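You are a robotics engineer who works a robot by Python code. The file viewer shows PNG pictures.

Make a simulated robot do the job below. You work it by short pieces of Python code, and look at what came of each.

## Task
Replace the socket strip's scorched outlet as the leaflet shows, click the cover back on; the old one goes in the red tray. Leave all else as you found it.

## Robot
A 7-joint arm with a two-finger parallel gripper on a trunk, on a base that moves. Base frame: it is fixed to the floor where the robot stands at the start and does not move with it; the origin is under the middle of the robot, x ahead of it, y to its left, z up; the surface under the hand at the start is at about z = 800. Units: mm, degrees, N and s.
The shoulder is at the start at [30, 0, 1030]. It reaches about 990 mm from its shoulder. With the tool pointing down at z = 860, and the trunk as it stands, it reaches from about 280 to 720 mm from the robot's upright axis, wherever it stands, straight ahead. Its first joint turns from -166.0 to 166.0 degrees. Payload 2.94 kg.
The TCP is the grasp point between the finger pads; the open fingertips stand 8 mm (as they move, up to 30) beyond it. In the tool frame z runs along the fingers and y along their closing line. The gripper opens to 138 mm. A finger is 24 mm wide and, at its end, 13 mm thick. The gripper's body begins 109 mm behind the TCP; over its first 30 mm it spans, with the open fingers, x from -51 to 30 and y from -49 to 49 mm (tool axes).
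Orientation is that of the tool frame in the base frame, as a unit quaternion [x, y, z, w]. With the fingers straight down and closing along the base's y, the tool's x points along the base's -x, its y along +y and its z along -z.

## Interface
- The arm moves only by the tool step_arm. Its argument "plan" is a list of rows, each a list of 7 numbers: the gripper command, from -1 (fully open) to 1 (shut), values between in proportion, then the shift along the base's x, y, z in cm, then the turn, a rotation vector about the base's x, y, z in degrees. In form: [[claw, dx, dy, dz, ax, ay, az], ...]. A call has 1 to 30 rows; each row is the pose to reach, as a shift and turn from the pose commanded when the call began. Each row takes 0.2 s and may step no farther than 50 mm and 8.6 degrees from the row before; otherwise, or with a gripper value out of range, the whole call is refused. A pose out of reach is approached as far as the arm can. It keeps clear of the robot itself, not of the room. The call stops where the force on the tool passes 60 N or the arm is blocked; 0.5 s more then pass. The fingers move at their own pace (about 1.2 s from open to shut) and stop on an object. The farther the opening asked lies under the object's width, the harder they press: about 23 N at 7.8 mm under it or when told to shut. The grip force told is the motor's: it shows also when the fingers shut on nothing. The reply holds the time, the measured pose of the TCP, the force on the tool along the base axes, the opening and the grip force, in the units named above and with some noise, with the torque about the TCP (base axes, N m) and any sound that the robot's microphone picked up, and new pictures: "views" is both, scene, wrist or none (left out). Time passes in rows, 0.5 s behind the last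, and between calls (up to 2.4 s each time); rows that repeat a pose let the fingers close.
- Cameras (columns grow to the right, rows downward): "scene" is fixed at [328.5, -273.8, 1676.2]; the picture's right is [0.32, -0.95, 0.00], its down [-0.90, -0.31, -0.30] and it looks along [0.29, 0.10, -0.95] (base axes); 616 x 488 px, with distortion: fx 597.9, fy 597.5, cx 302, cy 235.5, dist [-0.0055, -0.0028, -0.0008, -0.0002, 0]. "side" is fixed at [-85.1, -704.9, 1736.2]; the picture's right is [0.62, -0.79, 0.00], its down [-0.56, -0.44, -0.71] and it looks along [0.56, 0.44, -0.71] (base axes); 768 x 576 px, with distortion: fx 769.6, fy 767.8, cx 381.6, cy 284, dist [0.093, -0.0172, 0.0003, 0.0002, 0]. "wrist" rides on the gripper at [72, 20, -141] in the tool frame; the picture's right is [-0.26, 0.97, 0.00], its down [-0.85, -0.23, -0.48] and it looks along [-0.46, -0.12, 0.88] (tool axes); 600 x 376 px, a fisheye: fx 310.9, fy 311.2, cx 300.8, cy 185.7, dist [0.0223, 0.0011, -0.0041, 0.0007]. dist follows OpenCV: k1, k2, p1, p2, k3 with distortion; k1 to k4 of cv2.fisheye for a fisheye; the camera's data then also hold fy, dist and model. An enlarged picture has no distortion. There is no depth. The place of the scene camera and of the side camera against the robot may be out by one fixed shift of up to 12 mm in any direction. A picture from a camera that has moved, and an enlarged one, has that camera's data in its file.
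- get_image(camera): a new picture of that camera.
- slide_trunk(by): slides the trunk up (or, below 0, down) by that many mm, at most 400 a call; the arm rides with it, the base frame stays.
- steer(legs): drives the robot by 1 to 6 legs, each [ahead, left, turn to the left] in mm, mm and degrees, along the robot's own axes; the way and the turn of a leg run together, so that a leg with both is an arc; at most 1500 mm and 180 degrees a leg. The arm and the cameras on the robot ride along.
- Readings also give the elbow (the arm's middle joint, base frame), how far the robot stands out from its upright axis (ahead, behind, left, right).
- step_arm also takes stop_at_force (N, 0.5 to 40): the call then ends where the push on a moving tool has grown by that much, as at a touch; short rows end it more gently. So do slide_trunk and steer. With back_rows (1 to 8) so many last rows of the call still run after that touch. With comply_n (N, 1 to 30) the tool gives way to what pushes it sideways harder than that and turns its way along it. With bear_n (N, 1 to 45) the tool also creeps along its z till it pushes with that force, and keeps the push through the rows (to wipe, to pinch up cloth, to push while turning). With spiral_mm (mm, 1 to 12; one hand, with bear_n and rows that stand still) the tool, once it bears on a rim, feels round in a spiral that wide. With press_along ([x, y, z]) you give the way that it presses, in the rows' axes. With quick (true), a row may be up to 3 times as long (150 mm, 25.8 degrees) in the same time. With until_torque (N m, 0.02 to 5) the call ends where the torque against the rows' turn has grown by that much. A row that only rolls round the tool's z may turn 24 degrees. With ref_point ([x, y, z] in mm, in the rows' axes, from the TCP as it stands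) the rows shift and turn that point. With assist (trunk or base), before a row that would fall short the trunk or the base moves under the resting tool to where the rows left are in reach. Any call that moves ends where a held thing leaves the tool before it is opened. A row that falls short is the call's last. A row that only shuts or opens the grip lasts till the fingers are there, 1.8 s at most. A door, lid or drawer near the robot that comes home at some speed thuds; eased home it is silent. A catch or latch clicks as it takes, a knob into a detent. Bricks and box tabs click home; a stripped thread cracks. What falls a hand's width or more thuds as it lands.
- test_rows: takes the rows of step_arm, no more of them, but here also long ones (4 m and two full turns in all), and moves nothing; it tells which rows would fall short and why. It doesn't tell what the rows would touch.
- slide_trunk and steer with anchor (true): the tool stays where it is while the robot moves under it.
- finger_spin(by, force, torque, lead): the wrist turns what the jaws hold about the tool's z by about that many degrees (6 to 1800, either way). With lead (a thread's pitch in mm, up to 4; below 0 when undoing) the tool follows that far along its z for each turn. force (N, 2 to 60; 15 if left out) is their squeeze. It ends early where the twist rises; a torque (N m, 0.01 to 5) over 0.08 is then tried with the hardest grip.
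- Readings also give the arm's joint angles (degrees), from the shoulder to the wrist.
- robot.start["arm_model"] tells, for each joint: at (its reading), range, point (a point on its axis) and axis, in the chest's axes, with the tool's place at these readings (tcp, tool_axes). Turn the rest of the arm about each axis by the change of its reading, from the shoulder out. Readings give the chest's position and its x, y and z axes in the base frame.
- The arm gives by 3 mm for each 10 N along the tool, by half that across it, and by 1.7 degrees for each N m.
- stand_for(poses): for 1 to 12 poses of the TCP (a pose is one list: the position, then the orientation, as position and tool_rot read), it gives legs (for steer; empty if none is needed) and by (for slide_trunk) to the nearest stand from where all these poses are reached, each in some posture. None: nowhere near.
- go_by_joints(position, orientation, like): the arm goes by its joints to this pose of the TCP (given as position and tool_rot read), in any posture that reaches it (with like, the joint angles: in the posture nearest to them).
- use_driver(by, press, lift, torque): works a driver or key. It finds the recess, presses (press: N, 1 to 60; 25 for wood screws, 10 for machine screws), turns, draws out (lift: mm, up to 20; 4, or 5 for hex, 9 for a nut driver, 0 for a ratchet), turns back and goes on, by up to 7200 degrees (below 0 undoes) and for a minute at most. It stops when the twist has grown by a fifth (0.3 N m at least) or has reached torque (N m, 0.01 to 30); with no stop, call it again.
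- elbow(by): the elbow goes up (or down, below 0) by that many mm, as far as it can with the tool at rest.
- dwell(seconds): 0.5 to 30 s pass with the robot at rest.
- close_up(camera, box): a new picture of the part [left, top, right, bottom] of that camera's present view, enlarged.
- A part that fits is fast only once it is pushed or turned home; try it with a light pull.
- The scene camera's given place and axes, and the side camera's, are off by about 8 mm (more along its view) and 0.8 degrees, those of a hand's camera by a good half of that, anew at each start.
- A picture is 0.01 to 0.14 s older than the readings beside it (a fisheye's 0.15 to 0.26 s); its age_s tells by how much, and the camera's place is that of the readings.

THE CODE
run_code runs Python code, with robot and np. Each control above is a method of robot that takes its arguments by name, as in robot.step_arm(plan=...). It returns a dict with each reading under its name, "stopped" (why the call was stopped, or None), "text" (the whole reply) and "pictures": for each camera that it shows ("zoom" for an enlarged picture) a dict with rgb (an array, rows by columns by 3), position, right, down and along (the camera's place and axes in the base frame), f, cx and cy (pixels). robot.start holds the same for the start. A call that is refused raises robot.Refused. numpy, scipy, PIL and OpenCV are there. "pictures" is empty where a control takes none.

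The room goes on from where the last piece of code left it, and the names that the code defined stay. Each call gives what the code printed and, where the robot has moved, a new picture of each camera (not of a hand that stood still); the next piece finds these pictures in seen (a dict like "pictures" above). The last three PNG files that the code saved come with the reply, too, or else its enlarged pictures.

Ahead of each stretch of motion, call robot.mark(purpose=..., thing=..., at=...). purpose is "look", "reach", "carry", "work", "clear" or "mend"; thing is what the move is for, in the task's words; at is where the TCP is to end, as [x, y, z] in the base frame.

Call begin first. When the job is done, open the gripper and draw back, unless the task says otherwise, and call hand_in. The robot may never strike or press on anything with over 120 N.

Request:
begin()

```text
The code runs in /workdir/runs/start0.
time_s: 0.0
position: [425.5, 66.0, 1028.0]
tool_rot: [0.0, 1.0, 0.0, 0.001]
force: [-0.1, -0.1, -0.3]
ft_torque: [0.02, 0.02, 0.0]
finger_gap: 138.0
grasp_force: 0.1
joint angles: [-5.6, 4.4, 4.0, 105.3, -0.3, 70.3, 9.8]
elbow: [95.9, 7.4, 1384.3]
trunk travel left (down, up): [-250.0, 204.0]
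robot x, y, heading: [1.8, 0.8, -0.3]
stands out: [478.0, 283.0, 283.0, 283.0]
chest position: [0.3, -0.6, 1028.5]
chest axes: [[1.0, 0.0, 0.0], [0.0, 1.0, 0.0], [0.0, 0.0, 1.0]]
at 0 s; pictures: scene, wrist, side
```

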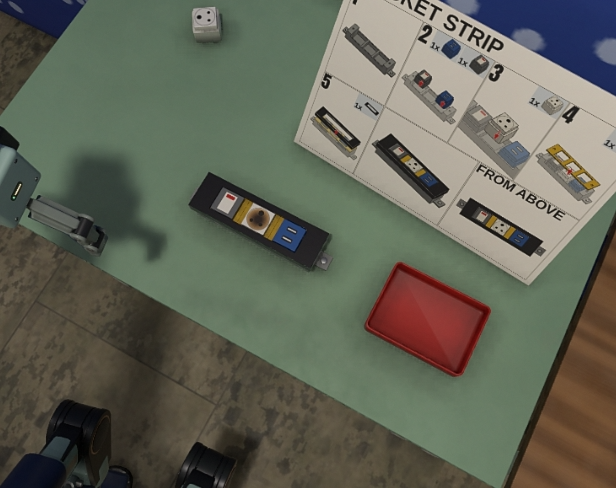

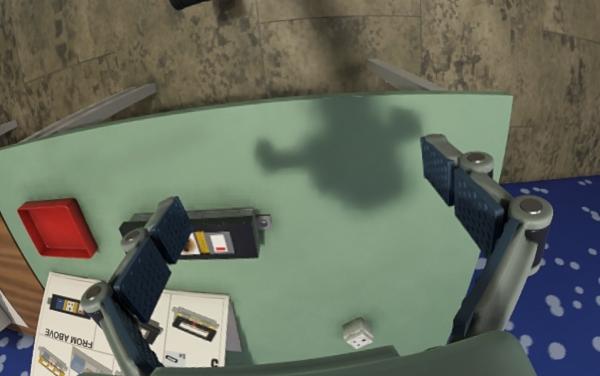

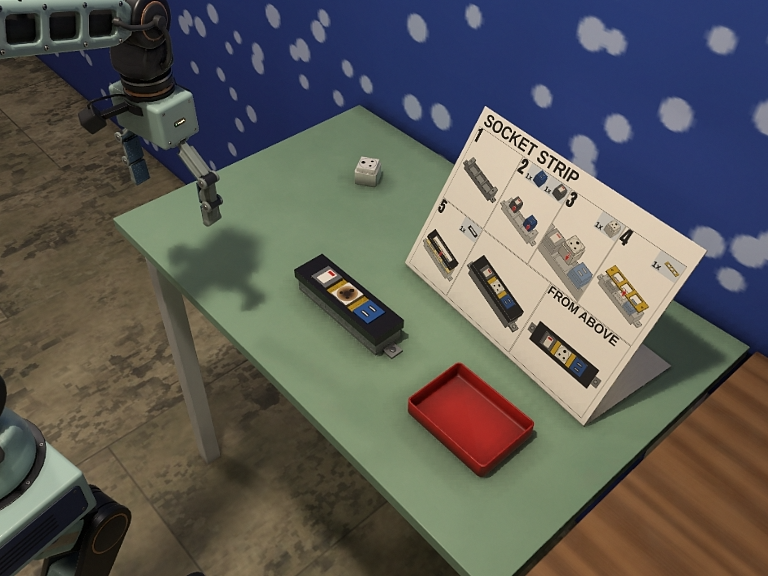

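```python
from PIL import Image
import numpy as np
def sv(r,name,key='zoom'):
    Image.fromarray(np.asarray(r['pictures'][key]['rgb']).astype('uint8')).save(name)
r=robot.close_up(camera='side',box=[400,100,715,430]); sv(r,'a.png'); print(r['text'])
r=robot.close_up(camera='scene',box=[290,0,616,290]); sv(r,'b.png')
r=robot.close_up(camera='scene',box=[180,160,345,285]); sv(r,'c.png')
print({k:v for k,v in r['pictures']['zoom'].items() if k!='rgb'})
print(robot.start.keys()); print(robot.start['arm_model'])
```

```text
1.75 times; it has an f, cx and cy of its own
{'position': array([ 328.5, -273.8, 1676.2]), 'right': array([ 0.322 , -0.9467,  0.    ]), 'down': array([-0.9025, -0.307 , -0.3022]), 'along': array([ 0.2861,  0.0973, -0.9533]), 'f': 2232.6, 'cx': 455.4, 'cy': 292.3, 'age_s': 0.046}
dict_keys(['stopped', 'text', 'time_s', 'position', 'tool_rot', 'force', 'ft_torque', 'finger_gap', 'grasp_force', 'joint angles', 'elbow', 'trunk travel left (down, up)', 'robot x, y, heading', 'stands out', 'chest position', 'chest axes', 'pictures', 'arm_model'])
{'at': [-5.64, 4.43, 4.03, 105.3, -0.34, 70.28, 9.77], 'range': [[-164.0, 164.0], [-84.0, 118.0], [-147.0, 147.0], [2.0, 147.0], [-164.0, 164.0], [-115.0, 115.0], [-172.0, 172.0]], 'point': [[30.0, 0.0, -140.0], [30.0, 0.0, 0.0], [38.3, 0.8, 107.7], [91.3, 8.5, 356.3], [206.6, 28.1, 350.7], [427.4, 66.1, 270.4], [427.4, 66.1, 200.4]], 'axis': [[0.0, 0.0, -1.0], [-0.0983, 0.9952, 0.0], [0.0769, 0.0076, 0.997], [-0.1677, 0.9858, 0.0054], [0.9277, 0.1597, -0.3374], [-0.1697, 0.9855, -0.0002], [0.0001, -0.0002, -1.0]], 'slides': [False, False, False, False, False, False, False], 'tcp': [427.4, 66.1, -1.6], 'tool_axes': [[-1.0, 0.0, -0.0001], [0.0, 1.0, -0.0002], [0.0001, -0.0002, -1.0]]}
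at 0 s; pictures: a.png, b.png, c.png
```

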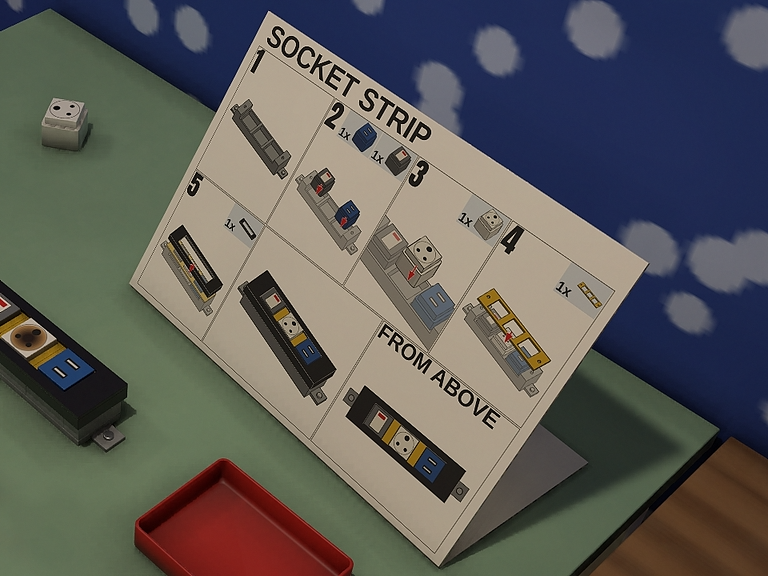

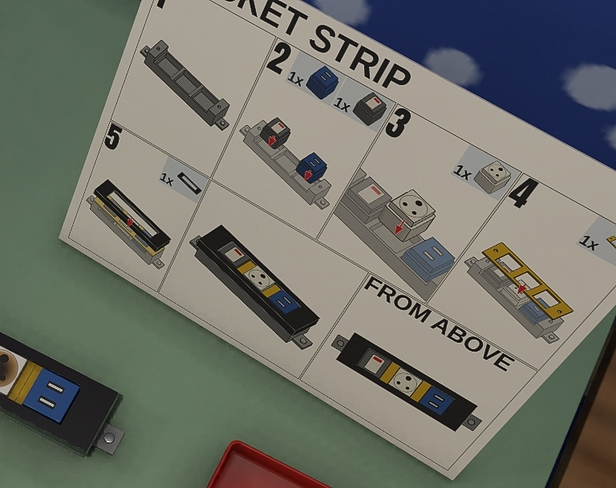

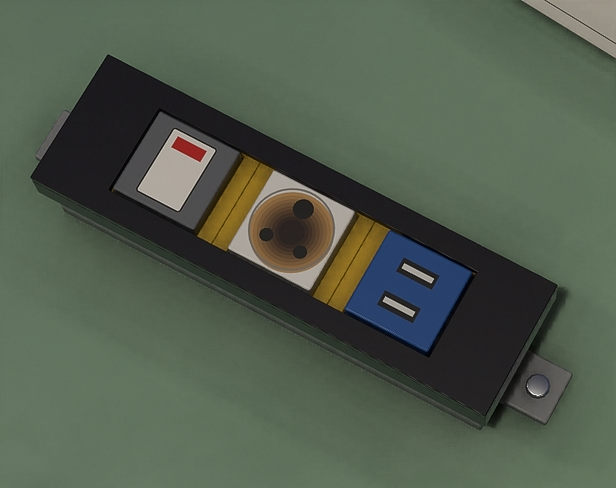

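```python
r=robot.close_up(camera='scene',box=[455,75,560,180]); sv(r,'a.png')
r=robot.close_up(camera='scene',box=[520,120,616,215]); sv(r,'b.png')
r=robot.close_up(camera='scene',box=[450,185,555,268]); sv(r,'c.png')
```

```text
at 0 s; pictures: a.png, b.png, c.png
```

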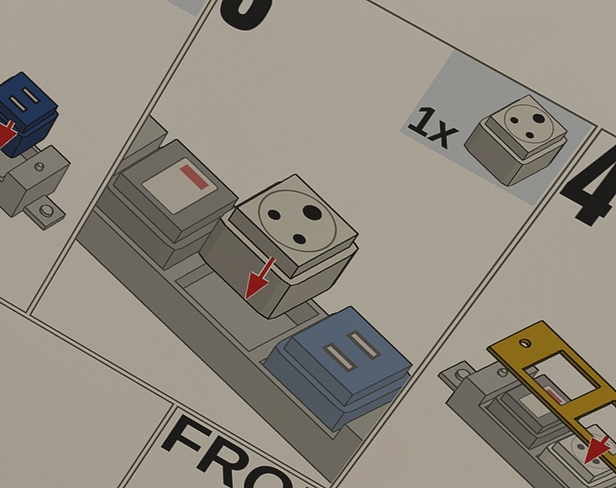

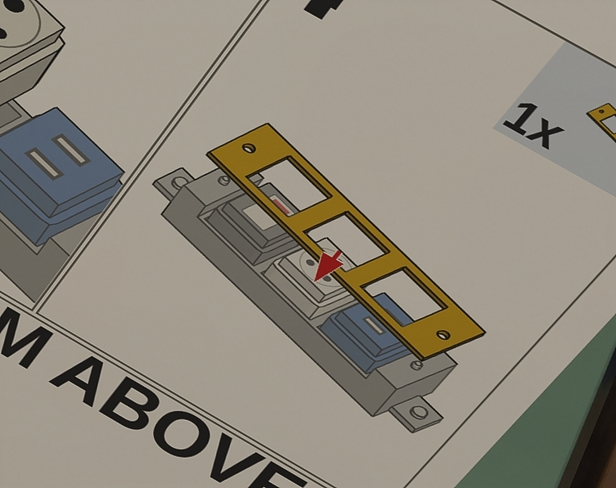

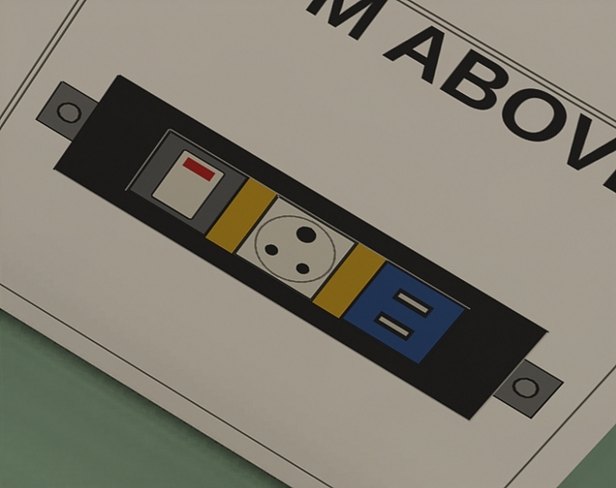

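```python
r=robot.close_up(camera='scene',box=[295,80,395,170]); sv(r,'a.png')
r=robot.close_up(camera='scene',box=[330,10,470,130]); sv(r,'b.png')
r=robot.close_up(camera='scene',box=[160,0,260,70]); sv(r,'c.png')
```

```text
at 0 s; pictures: a.png, b.png, c.png
```

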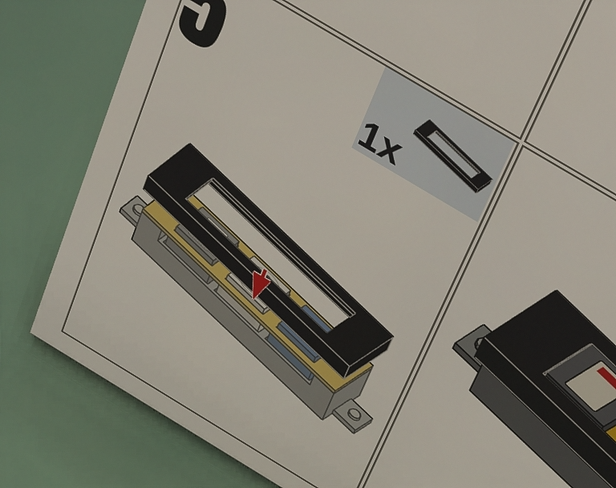

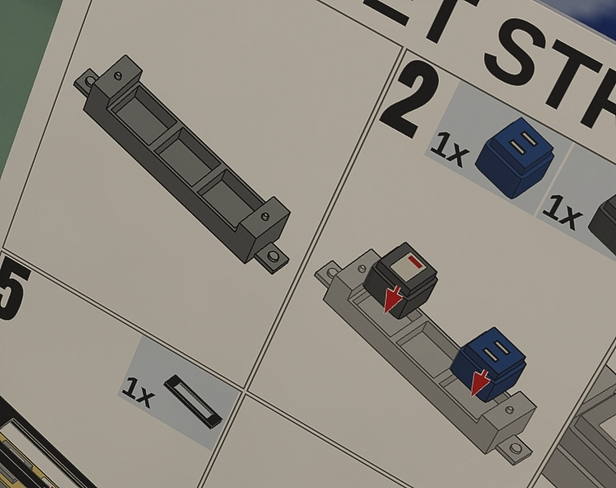

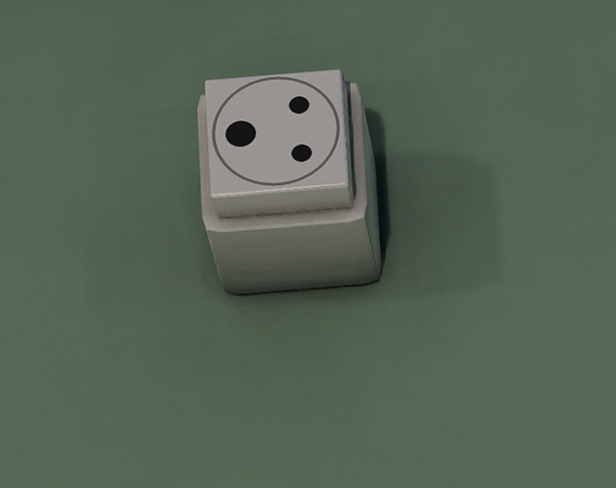

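```python
r=robot.close_up(camera='side',box=[280,245,420,365]); sv(r,'a.png')
r=robot.close_up(camera='side',box=[320,135,420,210]); sv(r,'b.png')
r=robot.close_up(camera='wrist',box=[100,180,300,290]); sv(r,'c.png')
```

```text
at 0 s; pictures: a.png, b.png, c.png
```

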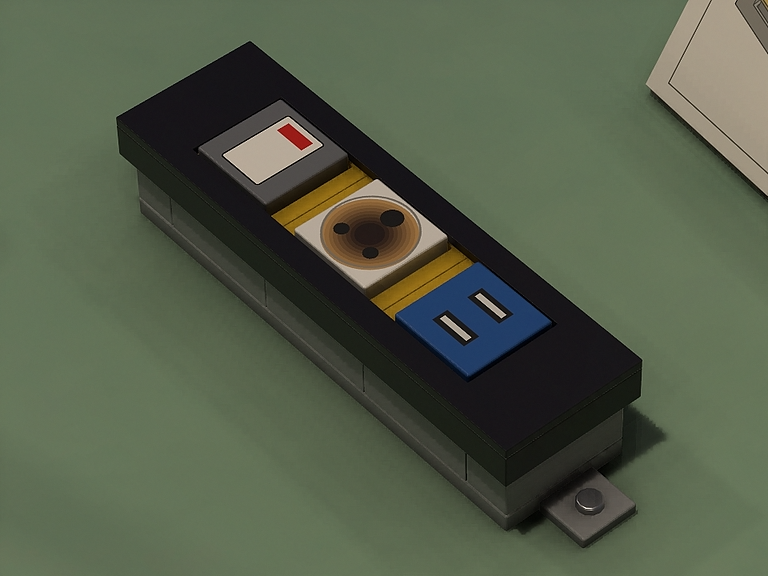

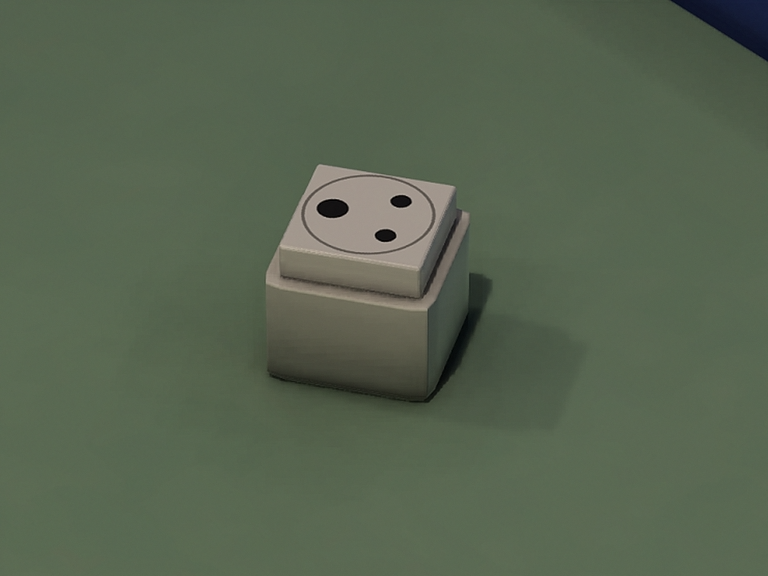

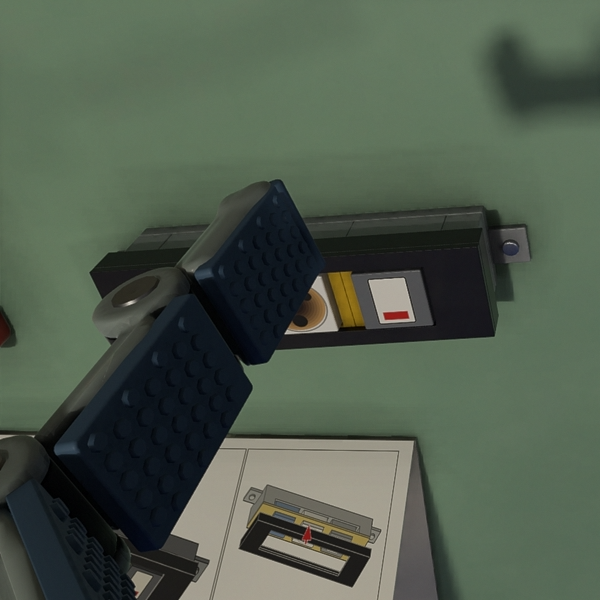

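```python
import cv2
from scipy.spatial.transform import Rotation as Rot
from scipy.optimize import least_squares
def cam(p): return {k:(np.array(v,float) if k in('position','right','down','along') else v) for k,v in p.items() if k!='rgb'}
def Z(camera,box,name=None):
    r=robot.close_up(camera=camera,box=box); p=r['pictures']['zoom']
    if name: Image.fromarray(np.asarray(p['rgb']).astype('uint8')).save(name)
    return p
def ray(c,u,v):
    d=np.array(c['right'])*(u-c['cx'])/c['f']+np.array(c['down'])*(v-c['cy'])/c['f']+np.array(c['along'])
    return np.array(c['position'],float),d/np.linalg.norm(d)
def onz(c,u,v,z):
    o,d=ray(c,u,v); return o+d*(z-o[2])/d[2]
def tri(obs):
    A=np.zeros((3,3));b=np.zeros(3);R=[]
    for c,u,v in obs:
        o,d=ray(c,u,v);M=np.eye(3)-np.outer(d,d);A+=M;b+=M@o;R.append((o,M))
    p=np.linalg.solve(A,b)
    return p,[round(float(np.linalg.norm(M@(p-o))),1) for o,M in R]
def proj(c,P):
    q=np.asarray(P,float)-np.array(c['position'])
    z=q@np.array(c['along'])
    return np.stack([c['cx']+c['f']*(q@np.array(c['right']))/z,c['cy']+c['f']*(q@np.array(c['down']))/z],-1)
np.set_printoptions(precision=1,suppress=True)
s1=Z('scene',[180,160,345,285]); d1=Z('side',[280,245,420,365]); w1=Z('wrist',[100,180,300,290])
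s2=Z('scene',[160,0,260,70]); d2=Z('side',[320,135,420,210])
for n,p in dict(s1=s1,d1=d1,w1=w1,s2=s2,d2=d2).items(): print(n,cam(p))
pts={'far-left':((108,55),(250,41),(495,336)),'near-left':((31,177),(117,117),(479,246)),'near-right':((484,417),(505,459),(90,272)),'far-right':((557,286),(642,359),None),
'screwR':((538,384),(590,498),None),'bighole':((303,208),(392,218),None),'h1':((266,234),(341,228),None),'h2':((300,252),(370,252),None),'red':((189,149),(294,136),(396,315))}
for k,(a,b,c) in pts.items():
    print(k,tri([(s1,*a),(d1,*b)]), tri([(s1,*a),(d1,*b),(w1,*c)]) if c else '')
pts={'big':((240,133),(332,208)),'h1':((299,104),(401,201)),'h2':((301,152),(385,235)),'c1':((205,80),(319,165)),'c2':((341,70),(456,187)),'c3':((348,185),(419,267)),'c4':((211,195),(280,246))}
for k,(a,b) in pts.items(): print(k,tri([(s2,*a),(d2,*b)]))
```

```text
s1 {'position': array([ 328.5, -273.8, 1676.2]), 'right': array([ 0.3, -0.9,  0. ]), 'down': array([-0.9, -0.3, -0.3]), 'along': array([ 0.3,  0.1, -1. ]), 'f': 2232.6, 'cx': 455.4, 'cy': 292.3, 'age_s': 0.046}
d1 {'position': array([ -85.1, -704.9, 1736.2]), 'right': array([ 0.6, -0.8,  0. ]), 'down': array([-0.6, -0.4, -0.7]), 'along': array([ 0.6,  0.4, -0.7]), 'f': 3689.0, 'cx': 534.9, 'cy': 187.3, 'age_s': 0.08}
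w1 {'position': array([ 356. ,   85.6, 1167.4]), 'right': array([ 0.3,  1. , -0. ]), 'down': array([ 0.8, -0.2,  0.5]), 'along': array([ 0.5, -0.1, -0.9]), 'f': 774.1, 'cx': 601.9, 'cy': 151.8, 'age_s': 0.173}
s2 {'position': array([ 328.5, -273.8, 1676.2]), 'right': array([ 0.3, -0.9,  0. ]), 'down': array([-0.9, -0.3, -0.3]), 'along': array([ 0.3,  0.1, -1. ]), 'f': 3678.3, 'cx': 874.0, 'cy': 1478.1, 'age_s': 0.046}
d2 {'position': array([ -85.1, -704.9, 1736.2]), 'right': array([ 0.6, -0.8,  0. ]), 'down': array([-0.6, -0.4, -0.7]), 'along': array([ 0.6,  0.4, -0.7]), 'f': 5919.0, 'cx': 472.9, 'cy': 1144.9, 'age_s': 0.08}
far-left (array([633.7, -14.6, 822.2]), [3.3, 3.3]) (array([612.3, -35.5, 858. ]), [12.3, 7.3, 6.9])
near-left (array([572.8,  -5.1, 823.9]), [3.3, 3.3]) (array([555.4, -24.9, 857.5]), [11.4, 7.4, 6.2])
near-right (array([ 537.4, -210.8,  817.6]), [4.3, 4.3]) (array([ 521.8, -221.9,  851.2]), [11.9, 8.9, 5.8])
far-right (array([ 597.1, -221.8,  822.4]), [4.1, 4.1]) 
screwR (array([ 566.6, -224.6,  781.1]), [4.8, 4.8]) 
bighole (array([ 595.6, -114.1,  823.2]), [3.9, 3.9]) 
h1 (array([ 580.1, -104. ,  824.2]), [3.8, 3.8]) 
h2 (array([ 577.1, -119.7,  824.8]), [3.9, 3.9]) 
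red (array([604.4, -61.6, 824.6]), [3.7, 3.7]) (array([584.8, -79.7, 859. ]), [12.2, 7.5, 6.6])
big (array([905. , 113.1, 805.5]), [3.2, 3.2])
h1 (array([919.7, 101.3, 804.7]), [3.3, 3.3])
h2 (array([904.5,  94.6, 805.4]), [3.3, 3.3])
c1 (array([919.8, 129.9, 803.5]), [3.0, 3.0])
c2 (array([934.9,  94.7, 803.6]), [3.3, 3.3])
c3 (array([897.5,  77.6, 807. ]), [3.3, 3.3])
c4 (array([883.2, 113.1, 805.7]), [3.1, 3.1])
at 0 s; pictures: 016_zoom.png, 017_zoom.png, 018_zoom.png
```

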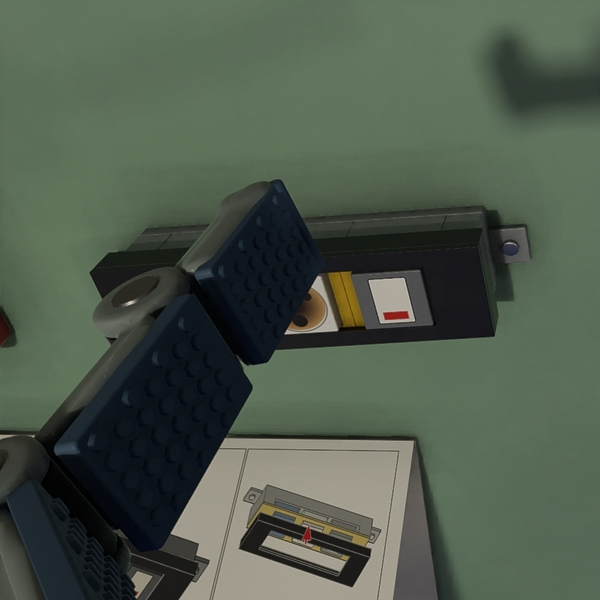

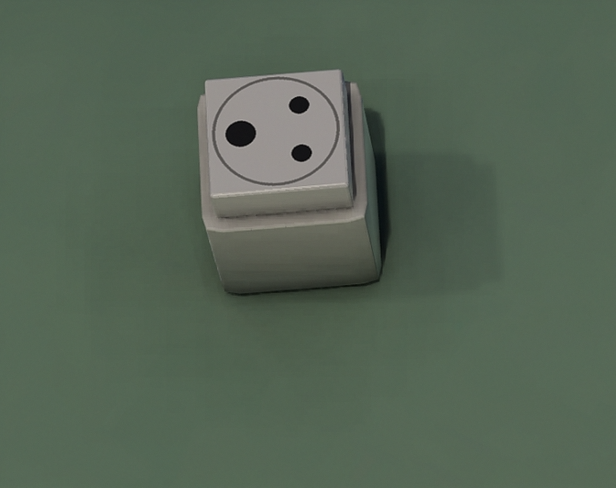

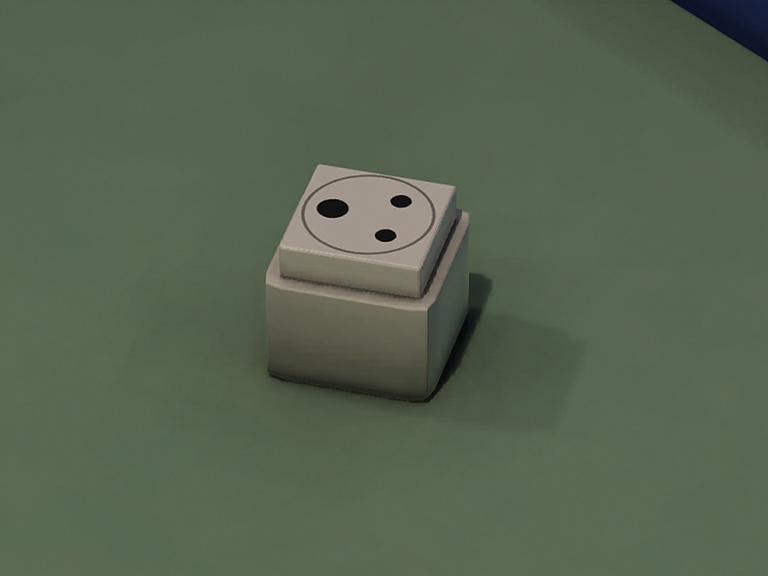

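```python
P0=robot.start['pictures']
for k in P0: print(k,{a:b for a,b in P0[k].items() if a!='rgb'})
def undist(p,u,v):
    K=np.array([[p['f'],0,p['cx']],[0,p.get('fy',p['f']),p['cy']],[0,0,1]],float)
    pt=np.array([[[u,v]]],float)
    if 'dist' not in p: return np.array([(u-p['cx'])/p['f'],(v-p['cy'])/p['f']])
    if len(p['dist'])==4: return cv2.fisheye.undistortPoints(pt,K,np.array(p['dist'],float))[0,0]
    return cv2.undistortPoints(pt,K,np.array(p['dist'],float))[0,0]
def ray(c,u,v):
    x,y=undist(c,u,v)
    d=np.array(c['right'])*x+np.array(c['down'])*y+np.array(c['along'])
    return np.array(c['position'],float),d/np.linalg.norm(d)
for n,uv in dict(nl=(113,219),fl=(358,105),fr=(750,348),nedge=(470,575)).items(): print('side',n,onz(P0['side'],*uv,800))
for n,uv in dict(nl=(512,95),e=(300,97),e2=(0,148)).items(): print('wrist',n,onz(P0['wrist'],*uv,800))
for n,uv in dict(e=(150,292),e2=(500,486),t1=(399,262),t2=(491,309),t3=(460,377),t4=(364,325),l1=(295,143),l2=(528,285)).items(): print('scene',n,onz(P0['scene'],*uv,800))
def quat(yaw):  # yaw = direction of tool y in base
    R=Rot.from_euler('z',yaw-90,degrees=True)*Rot.from_quat([0,1,0,0]); return R.as_quat()
poses=[[565,-128,860,*quat(-10)],[565,-128,950,*quat(-10)],[880,85,845,*quat(115)],[880,85,920,*quat(115)],[550,-380,850,*quat(-10)]]
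try:
    print(robot.stand_for(poses=[[float(x) for x in p] for p in poses])['text'])
except Exception as e: print(e)
for i in range(3):
    r=robot.get_image(camera='wrist'); print(r['text'], r['pictures']['wrist']['position'])
Z('side',[0,330,260,576],'a.png');Z('scene',[0,300,260,488],'b.png');Z('wrist',[100,0,400,150],'c.png');
```

```text
scene {'position': array([ 328.5, -273.8, 1676.2]), 'right': array([ 0.3, -0.9,  0. ]), 'down': array([-0.9, -0.3, -0.3]), 'along': array([ 0.3,  0.1, -1. ]), 'f': 597.9, 'cx': 302.0, 'cy': 235.5, 'fy': 597.5, 'dist': array([-0., -0., -0., -0.,  0.]), 'model': 'radial', 'age_s': 0.046}
wrist {'position': array([ 356. ,   85.6, 1167.4]), 'right': array([ 0.3,  1. , -0. ]), 'down': array([ 0.8, -0.2,  0.5]), 'along': array([ 0.5, -0.1, -0.9]), 'f': 310.9, 'cx': 300.8, 'cy': 185.7, 'fy': 311.2, 'dist': array([ 0.,  0., -0.,  0.]), 'model': 'fisheye', 'age_s': 0.173}
side {'position': array([ -85.1, -704.9, 1736.2]), 'right': array([ 0.6, -0.8,  0. ]), 'down': array([-0.6, -0.4, -0.7]), 'along': array([ 0.6,  0.4, -0.7]), 'f': 769.6, 'cx': 381.6, 'cy': 284.0, 'fy': 767.8, 'dist': array([ 0.1, -0. ,  0. ,  0. ,  0. ]), 'model': 'radial', 'age_s': 0.08}
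side nl [480.6 371.4 800. ]
side fl [1067.   263.3  800. ]
side fr [ 895.7 -666.9  800. ]
side nedge [ 318.9 -527.4  800. ]
wrist nl [487.5 348.5 800. ]
wrist e [431.8  63.6 800. ]
wrist e2 [ 332.9 -466.3  800. ]
scene e [434.5   1.9 800. ]
scene e2 [ 339.4 -554.6  800. ]
scene t1 [ 598.9 -337.2  800. ]
scene t2 [ 573.3 -486.2  800. ]
scene t3 [ 462.9 -467.   800. ]
scene t4 [ 490.2 -315.   800. ]
scene l1 [ 736.4 -123.1  800. ]
scene l2 [ 626.7 -530.4  800. ]
legs: [[375.0, 0.0, 0.0]]
by: -200.0
taken [ 356.    85.6 1167.4]
taken [ 356.    85.6 1167.4]
taken [ 356.    85.6 1167.4]
at 0 s; pictures: scene, wrist, side, a.png, b.png, c.png
```

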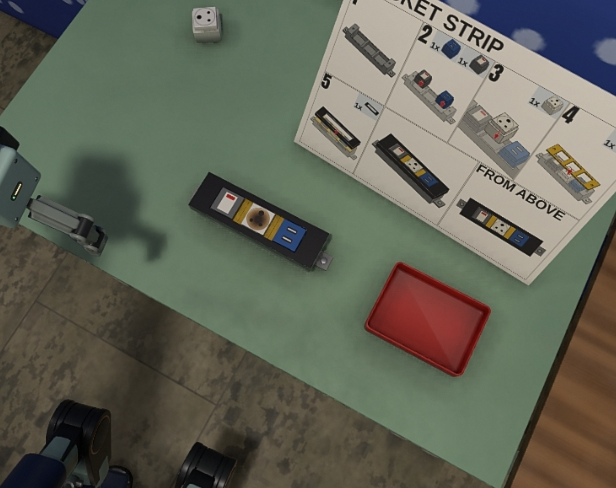

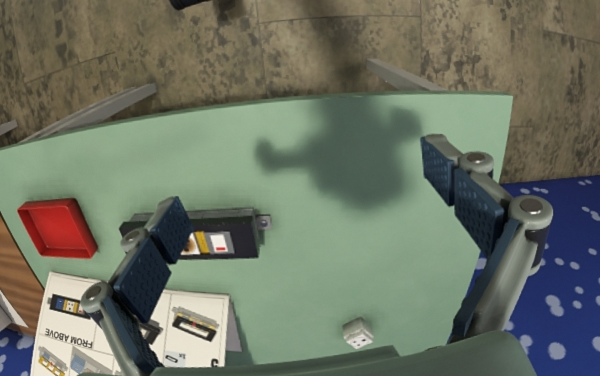

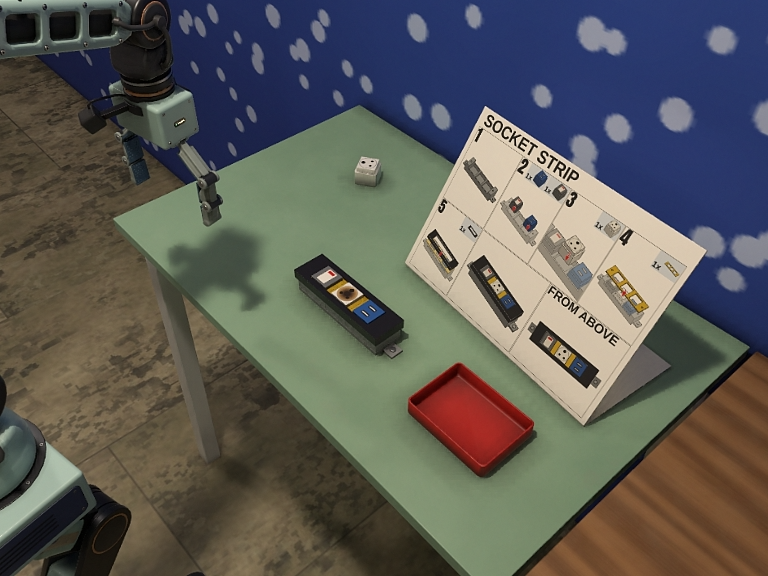

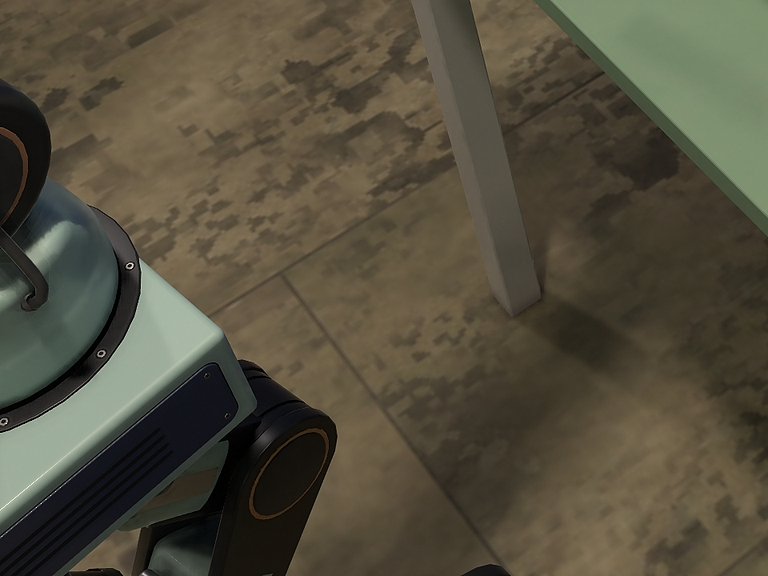

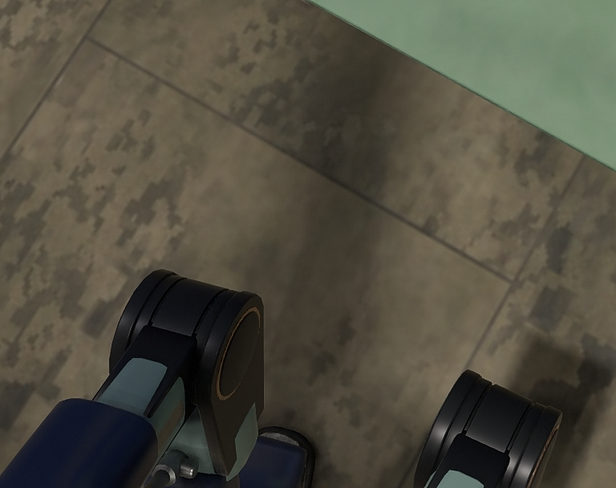

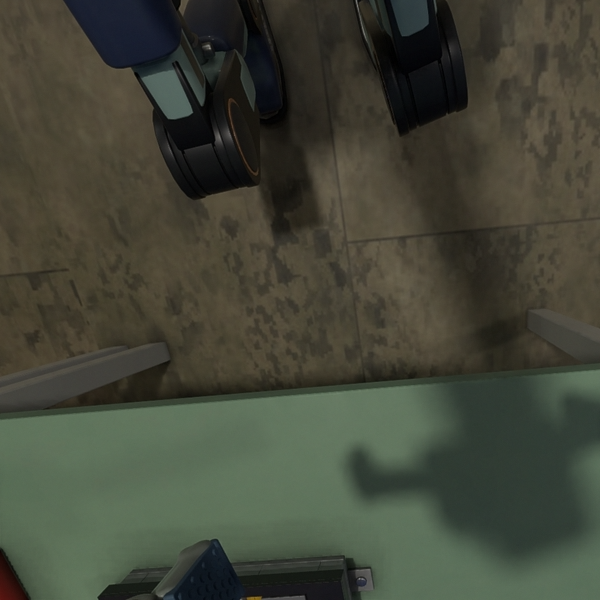

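```python
S=robot.start
def Ryaw(yaw): return Rot.from_euler('z',yaw-90,degrees=True)*Rot.from_quat([0,1,0,0])
p0=np.array(S['position']);R0=Rot.from_quat(S['tool_rot'])
def trow(p,R):
    return [-1,*[float(x) for x in (np.array(p)-p0)/10],*[float(x) for x in (R*R0.inv()).as_rotvec(degrees=True)]]
for d in (150,180,200,230):
  for n,p,y in (('new',(880,85,850),115),('newup',(880,85,920),115),('strip',(565,-128,845),-10),('stripup',(565,-128,930),-10),('tray',(530,-400,850),-10),('park',(560,120,830),-10)):
    q=np.array(p)-[d,0,0]
    try: print(d,n,robot.test_rows(plan=[trow(q,Ryaw(y))])['text'].replace('\n',' | '))
    except Exception as e: print(d,n,e)
```

```text
150 new every row is in reach
150 newup would fall short: row 1 (row 1: the arm is stretched; short by 13.0 mm and 1.0 degrees; the last pose is in reach with the trunk moved by 100.0 mm; with assist the robot looks for a place from which the rows are in reach)
150 strip every row is in reach
150 stripup every row is in reach
150 tray every row is in reach
150 park every row is in reach
180 new every row is in reach
180 newup every row is in reach
180 strip every row is in reach
180 stripup every row is in reach
180 tray every row is in reach
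180 park every row is in reach
200 new every row is in reach
200 newup every row is in reach
200 strip every row is in reach
200 stripup every row is in reach
200 tray every row is in reach
200 park every row is in reach
230 new every row is in reach
230 newup every row is in reach
230 strip every row is in reach
230 stripup every row is in reach
230 tray every row is in reach
230 park every row is in reach
at 0 s; pictures: scene, wrist, side
```

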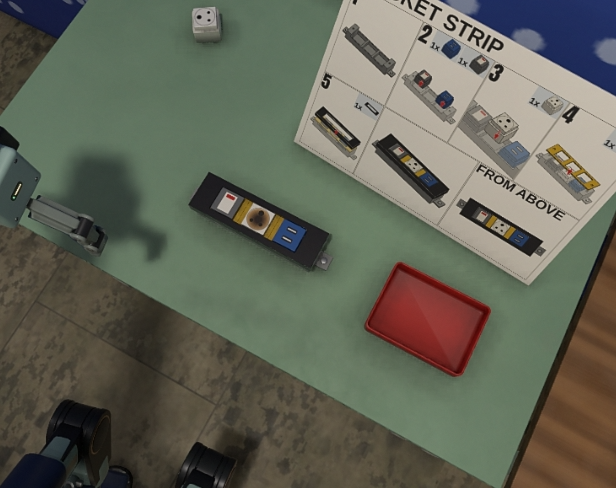

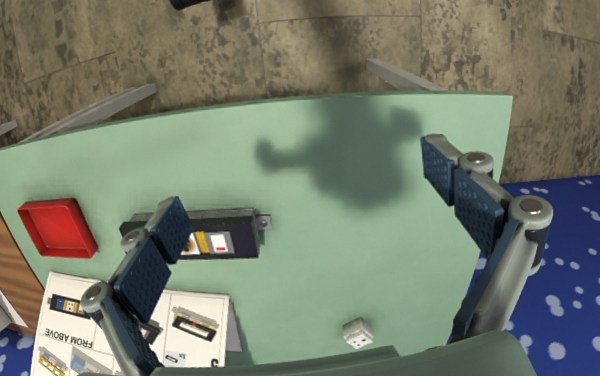

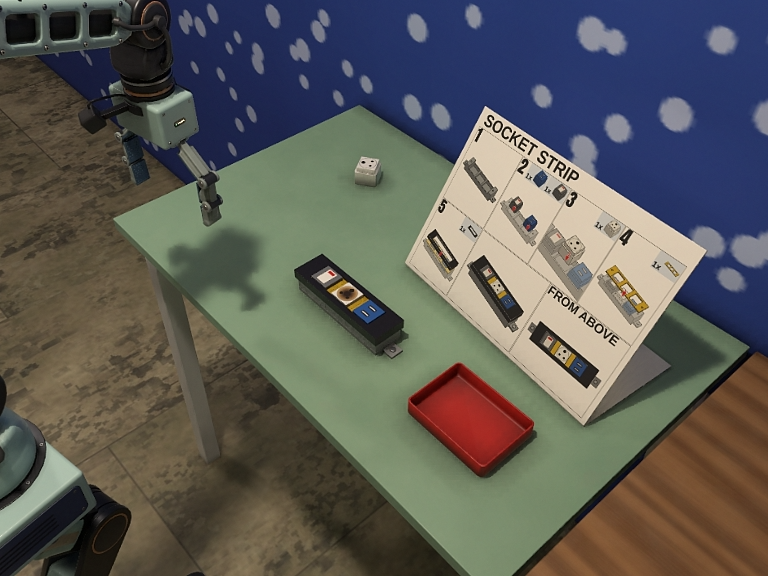

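```python
for z in (800,850,890): print(z,onz(P0['side'],74,448,z),onz(P0['side'],88,475,z))
w2=Z('wrist',[325,300,395,365],'a.png'); print(cam(w2))
w3=Z('wrist',[180,195,290,270],'b.png'); print(cam(w3))
w4=Z('wrist',[5,180,115,275],'c.png'); print(cam(w4))
```

```text
800 [132.2  11.1 800. ] [117.5 -39.9 800. ]
850 [120.6 -27.2 850. ] [106.7 -75.4 850. ]
890 [111.3 -57.8 890. ] [  98.  -103.8  890. ]
{'position': array([ 356. ,   85.6, 1167.4]), 'right': array([ 0.3,  1. , -0. ]), 'down': array([ 0.8, -0.2,  0.5]), 'along': array([ 0.5, -0.1, -0.9]), 'f': 2131.7, 'cx': -160.2, 'cy': -819.2, 'age_s': 0.173}
{'position': array([ 356. ,   85.6, 1167.4]), 'right': array([ 0.3,  1. , -0. ]), 'down': array([ 0.8, -0.2,  0.5]), 'along': array([ 0.5, -0.1, -0.9]), 'f': 1565.2, 'cx': 654.4, 'cy': 48.4, 'age_s': 0.173}
{'position': array([ 356. ,   85.6, 1167.4]), 'right': array([ 0.3,  1. , -0. ]), 'down': array([ 0.8, -0.2,  0.5]), 'along': array([ 0.5, -0.1, -0.9]), 'f': 812.9, 'cx': 1147.5, 'cy': 137.3, 'age_s': 0.173}
at 0 s; pictures: a.png, b.png, c.png
```

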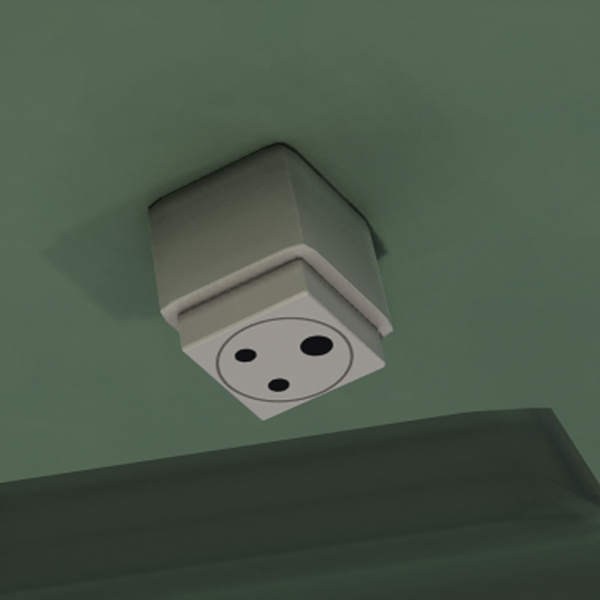

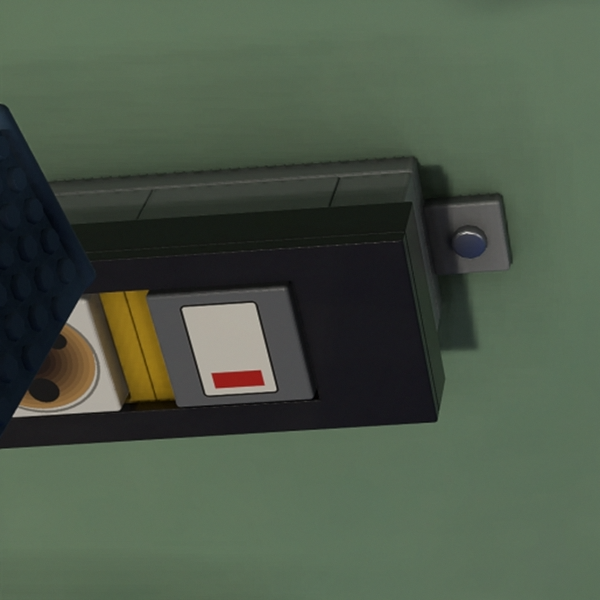

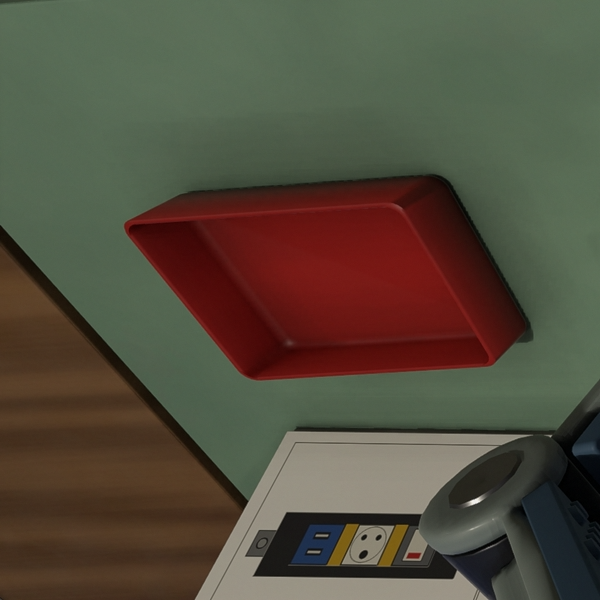

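```python
print(tri([(s2,240,133),(w2,316,345)]), onz(w2,283,359,845), onz(s2,276,130,845), onz(d2,368,214,845))
print(onz(w2,281,143,800),onz(s2,224,293,800),onz(d2,268,377,800))
print(onz(w3,469,243,806), onz(w3,405,238,850),onz(w3,437,421,850),onz(s1,31,177,850),onz(s1,108,55,850),onz(d1,117,117,850),onz(d1,250,41,850))
```

```text
(array([863.5,  76.1, 857.3]), [12.6, 12.6]) [869.9  58.1 845. ] [885.4  85.  845. ] [863.7  71.1 845. ]
[851.5  68.9 800. ] [860.8  98.3 800. ] [840.9  86.4 800. ]
[591.1 -32.9 806. ] [556.9 -33.2 850. ] [614.9 -44.8 850. ] [567.7 -15.5 850. ] [626.2 -25.1 850. ] [551.7 -22.9 850. ] [609.3 -33.6 850. ]
at 0 s; pictures: none, as the robot has not moved
```

```python
robot.mark(purpose='reach',thing='socket strip cover',at=[610,66,1028])
r=robot.steer(legs=[[185,0,0]]); print(r['text'])
last=r
```

```text
time_s: 1.7
position: [609.3, 65.9, 1028.0]
tool_rot: [-0.001, 1.0, 0.0, 0.001]
force: [0.2, 0.1, -0.7]
ft_torque: [-0.01, 0.0, 0.01]
finger_gap: 138.0
grasp_force: 0.2
joint angles: [-5.6, 4.4, 4.0, 105.3, -0.3, 70.3, 9.8]
elbow: [273.5, 9.5, 1383.9]
trunk travel left (down, up): [-250.0, 204.0]
robot x, y, heading: [181.4, 1.1, 0.1]
stands out: [479.0, 283.0, 283.0, 283.0]
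chest position: [181.7, 0.1, 1029.8]
chest axes: [[1.0, 0.0021, -0.0001], [-0.0021, 1.0, 0.0], [0.0001, 0.0, 1.0]]
at 2 s; pictures: scene, wrist, side
```

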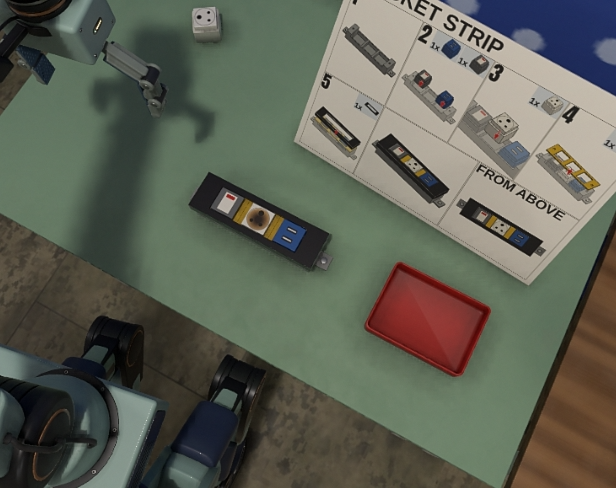

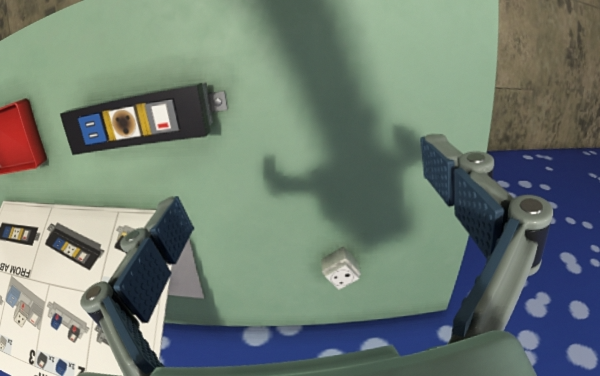

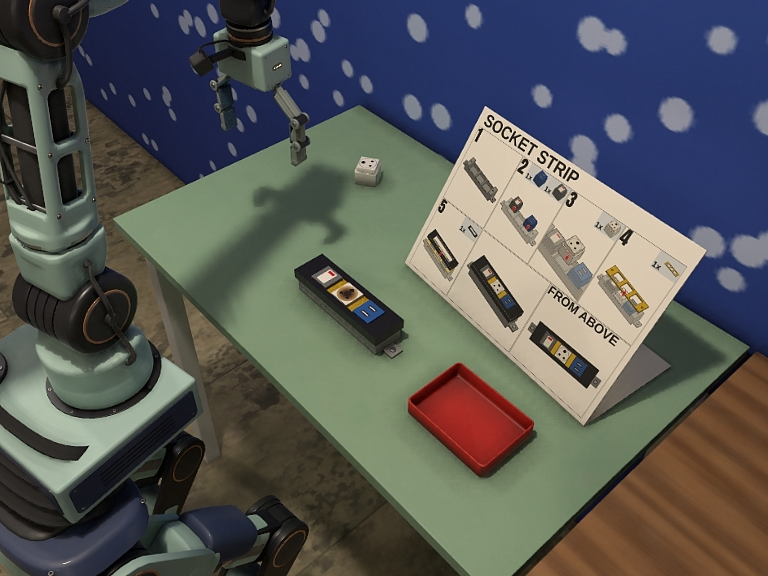

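```python
np.set_printoptions(precision=2,suppress=True)
w5=Z('wrist',[55,70,240,170],'a.png'); print(cam(w5))
w6=Z('wrist',[308,238,374,300],'b.png'); print(cam(w6))
g1=Z('side',[190,40,330,180],'c.png')
g2=Z('scene',[0,0,190,140])
print(P0['wrist']['right'].tolist(),P0['wrist']['down'].tolist(),P0['wrist']['along'].tolist())
print(w5['right'].tolist(),w5['down'].tolist(),w5['along'].tolist())
```

```text
{'position': array([ 537.2,   86.7, 1167.3]), 'right': array([ 0.26,  0.97, -0.  ]), 'down': array([ 0.85, -0.23,  0.48]), 'along': array([ 0.46, -0.12, -0.88]), 'f': 703.1, 'cx': 739.0, 'cy': 491.6, 'age_s': 0.163}
{'position': array([ 537.2,   86.7, 1167.3]), 'right': array([ 0.26,  0.97, -0.  ]), 'down': array([ 0.85, -0.23,  0.48]), 'along': array([ 0.46, -0.12, -0.88]), 'f': 2238.2, 'cx': -6.2, 'cy': -327.2, 'age_s': 0.163}
[0.2625, 0.965, -0.0011] [0.8487, -0.2304, 0.476] [0.4591, -0.1259, -0.8794]
[0.2593, 0.9658, -0.0009] [0.8499, -0.2277, 0.4752] [0.4588, -0.1239, -0.8799]
at 2 s; pictures: a.png, b.png, c.png
```

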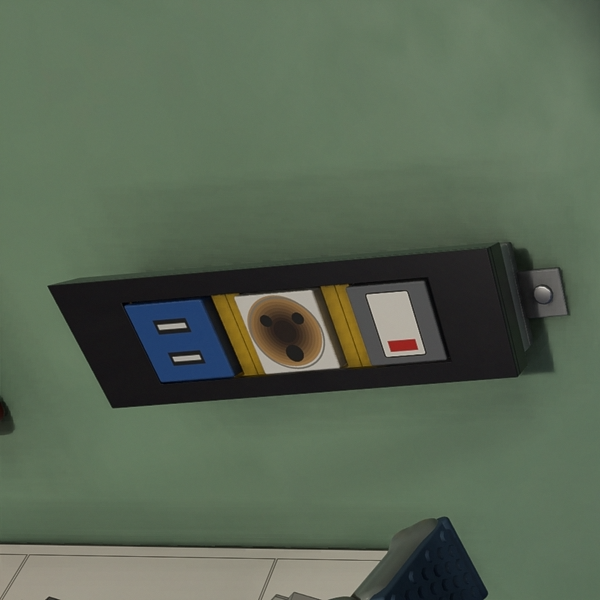

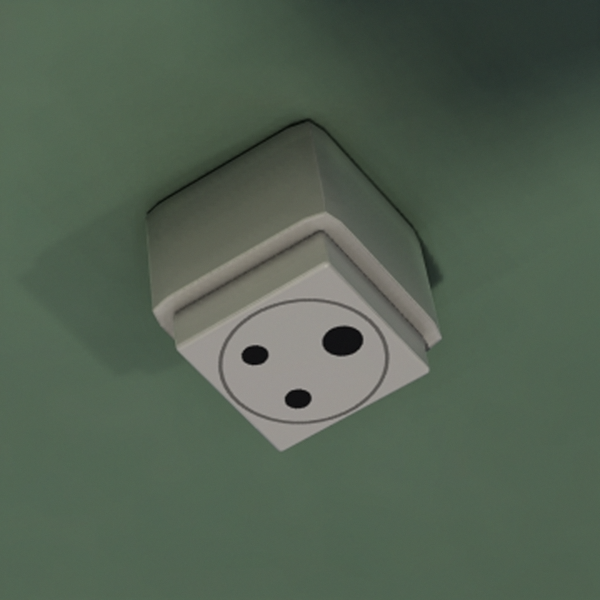

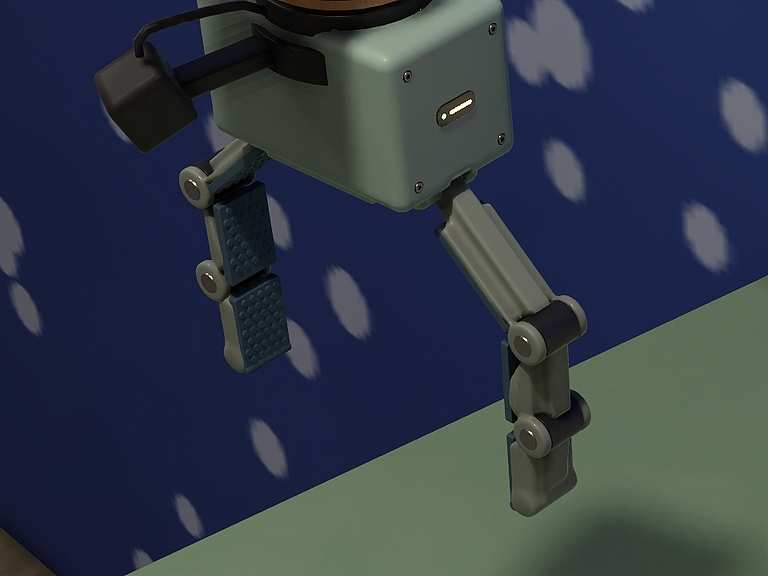

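```python
f1=Z('wrist',[140,185,210,275],'a.png'); f2=Z('wrist',[405,125,485,215],'b.png'); g2=Z('scene',[0,20,190,140],'c.png')
def tool_axes(r): return Rot.from_quat(r['tool_rot']).as_matrix()
Rm=tool_axes(last); T=np.array(last['position'])
for c in (f1,f2,g1,g2):
    print([ (sx,sy,proj(c,T+Rm@np.array([12*sx,69*sy,8])).round(0).tolist()) for sx in(-1,1) for sy in(-1,1)])
```

```text
[(-1, -1, [448.0, 231.0]), (-1, 1, [1895.0, -105.0]), (1, -1, [336.0, 22.0]), (1, 1, [1875.0, -363.0])]
[(-1, -1, [-1292.0, 630.0]), (-1, 1, [137.0, 298.0]), (1, -1, [-1403.0, 424.0]), (1, 1, [117.0, 44.0])]
[(-1, -1, [574.0, 497.0]), (-1, 1, [314.0, 370.0]), (1, -1, [531.0, 527.0]), (1, 1, [270.0, 397.0])]
[(-1, -1, [552.0, 355.0]), (-1, 1, [223.0, 253.0]), (1, -1, [528.0, 409.0]), (1, 1, [196.0, 305.0])]
at 2 s; pictures: a.png, b.png, c.png
```

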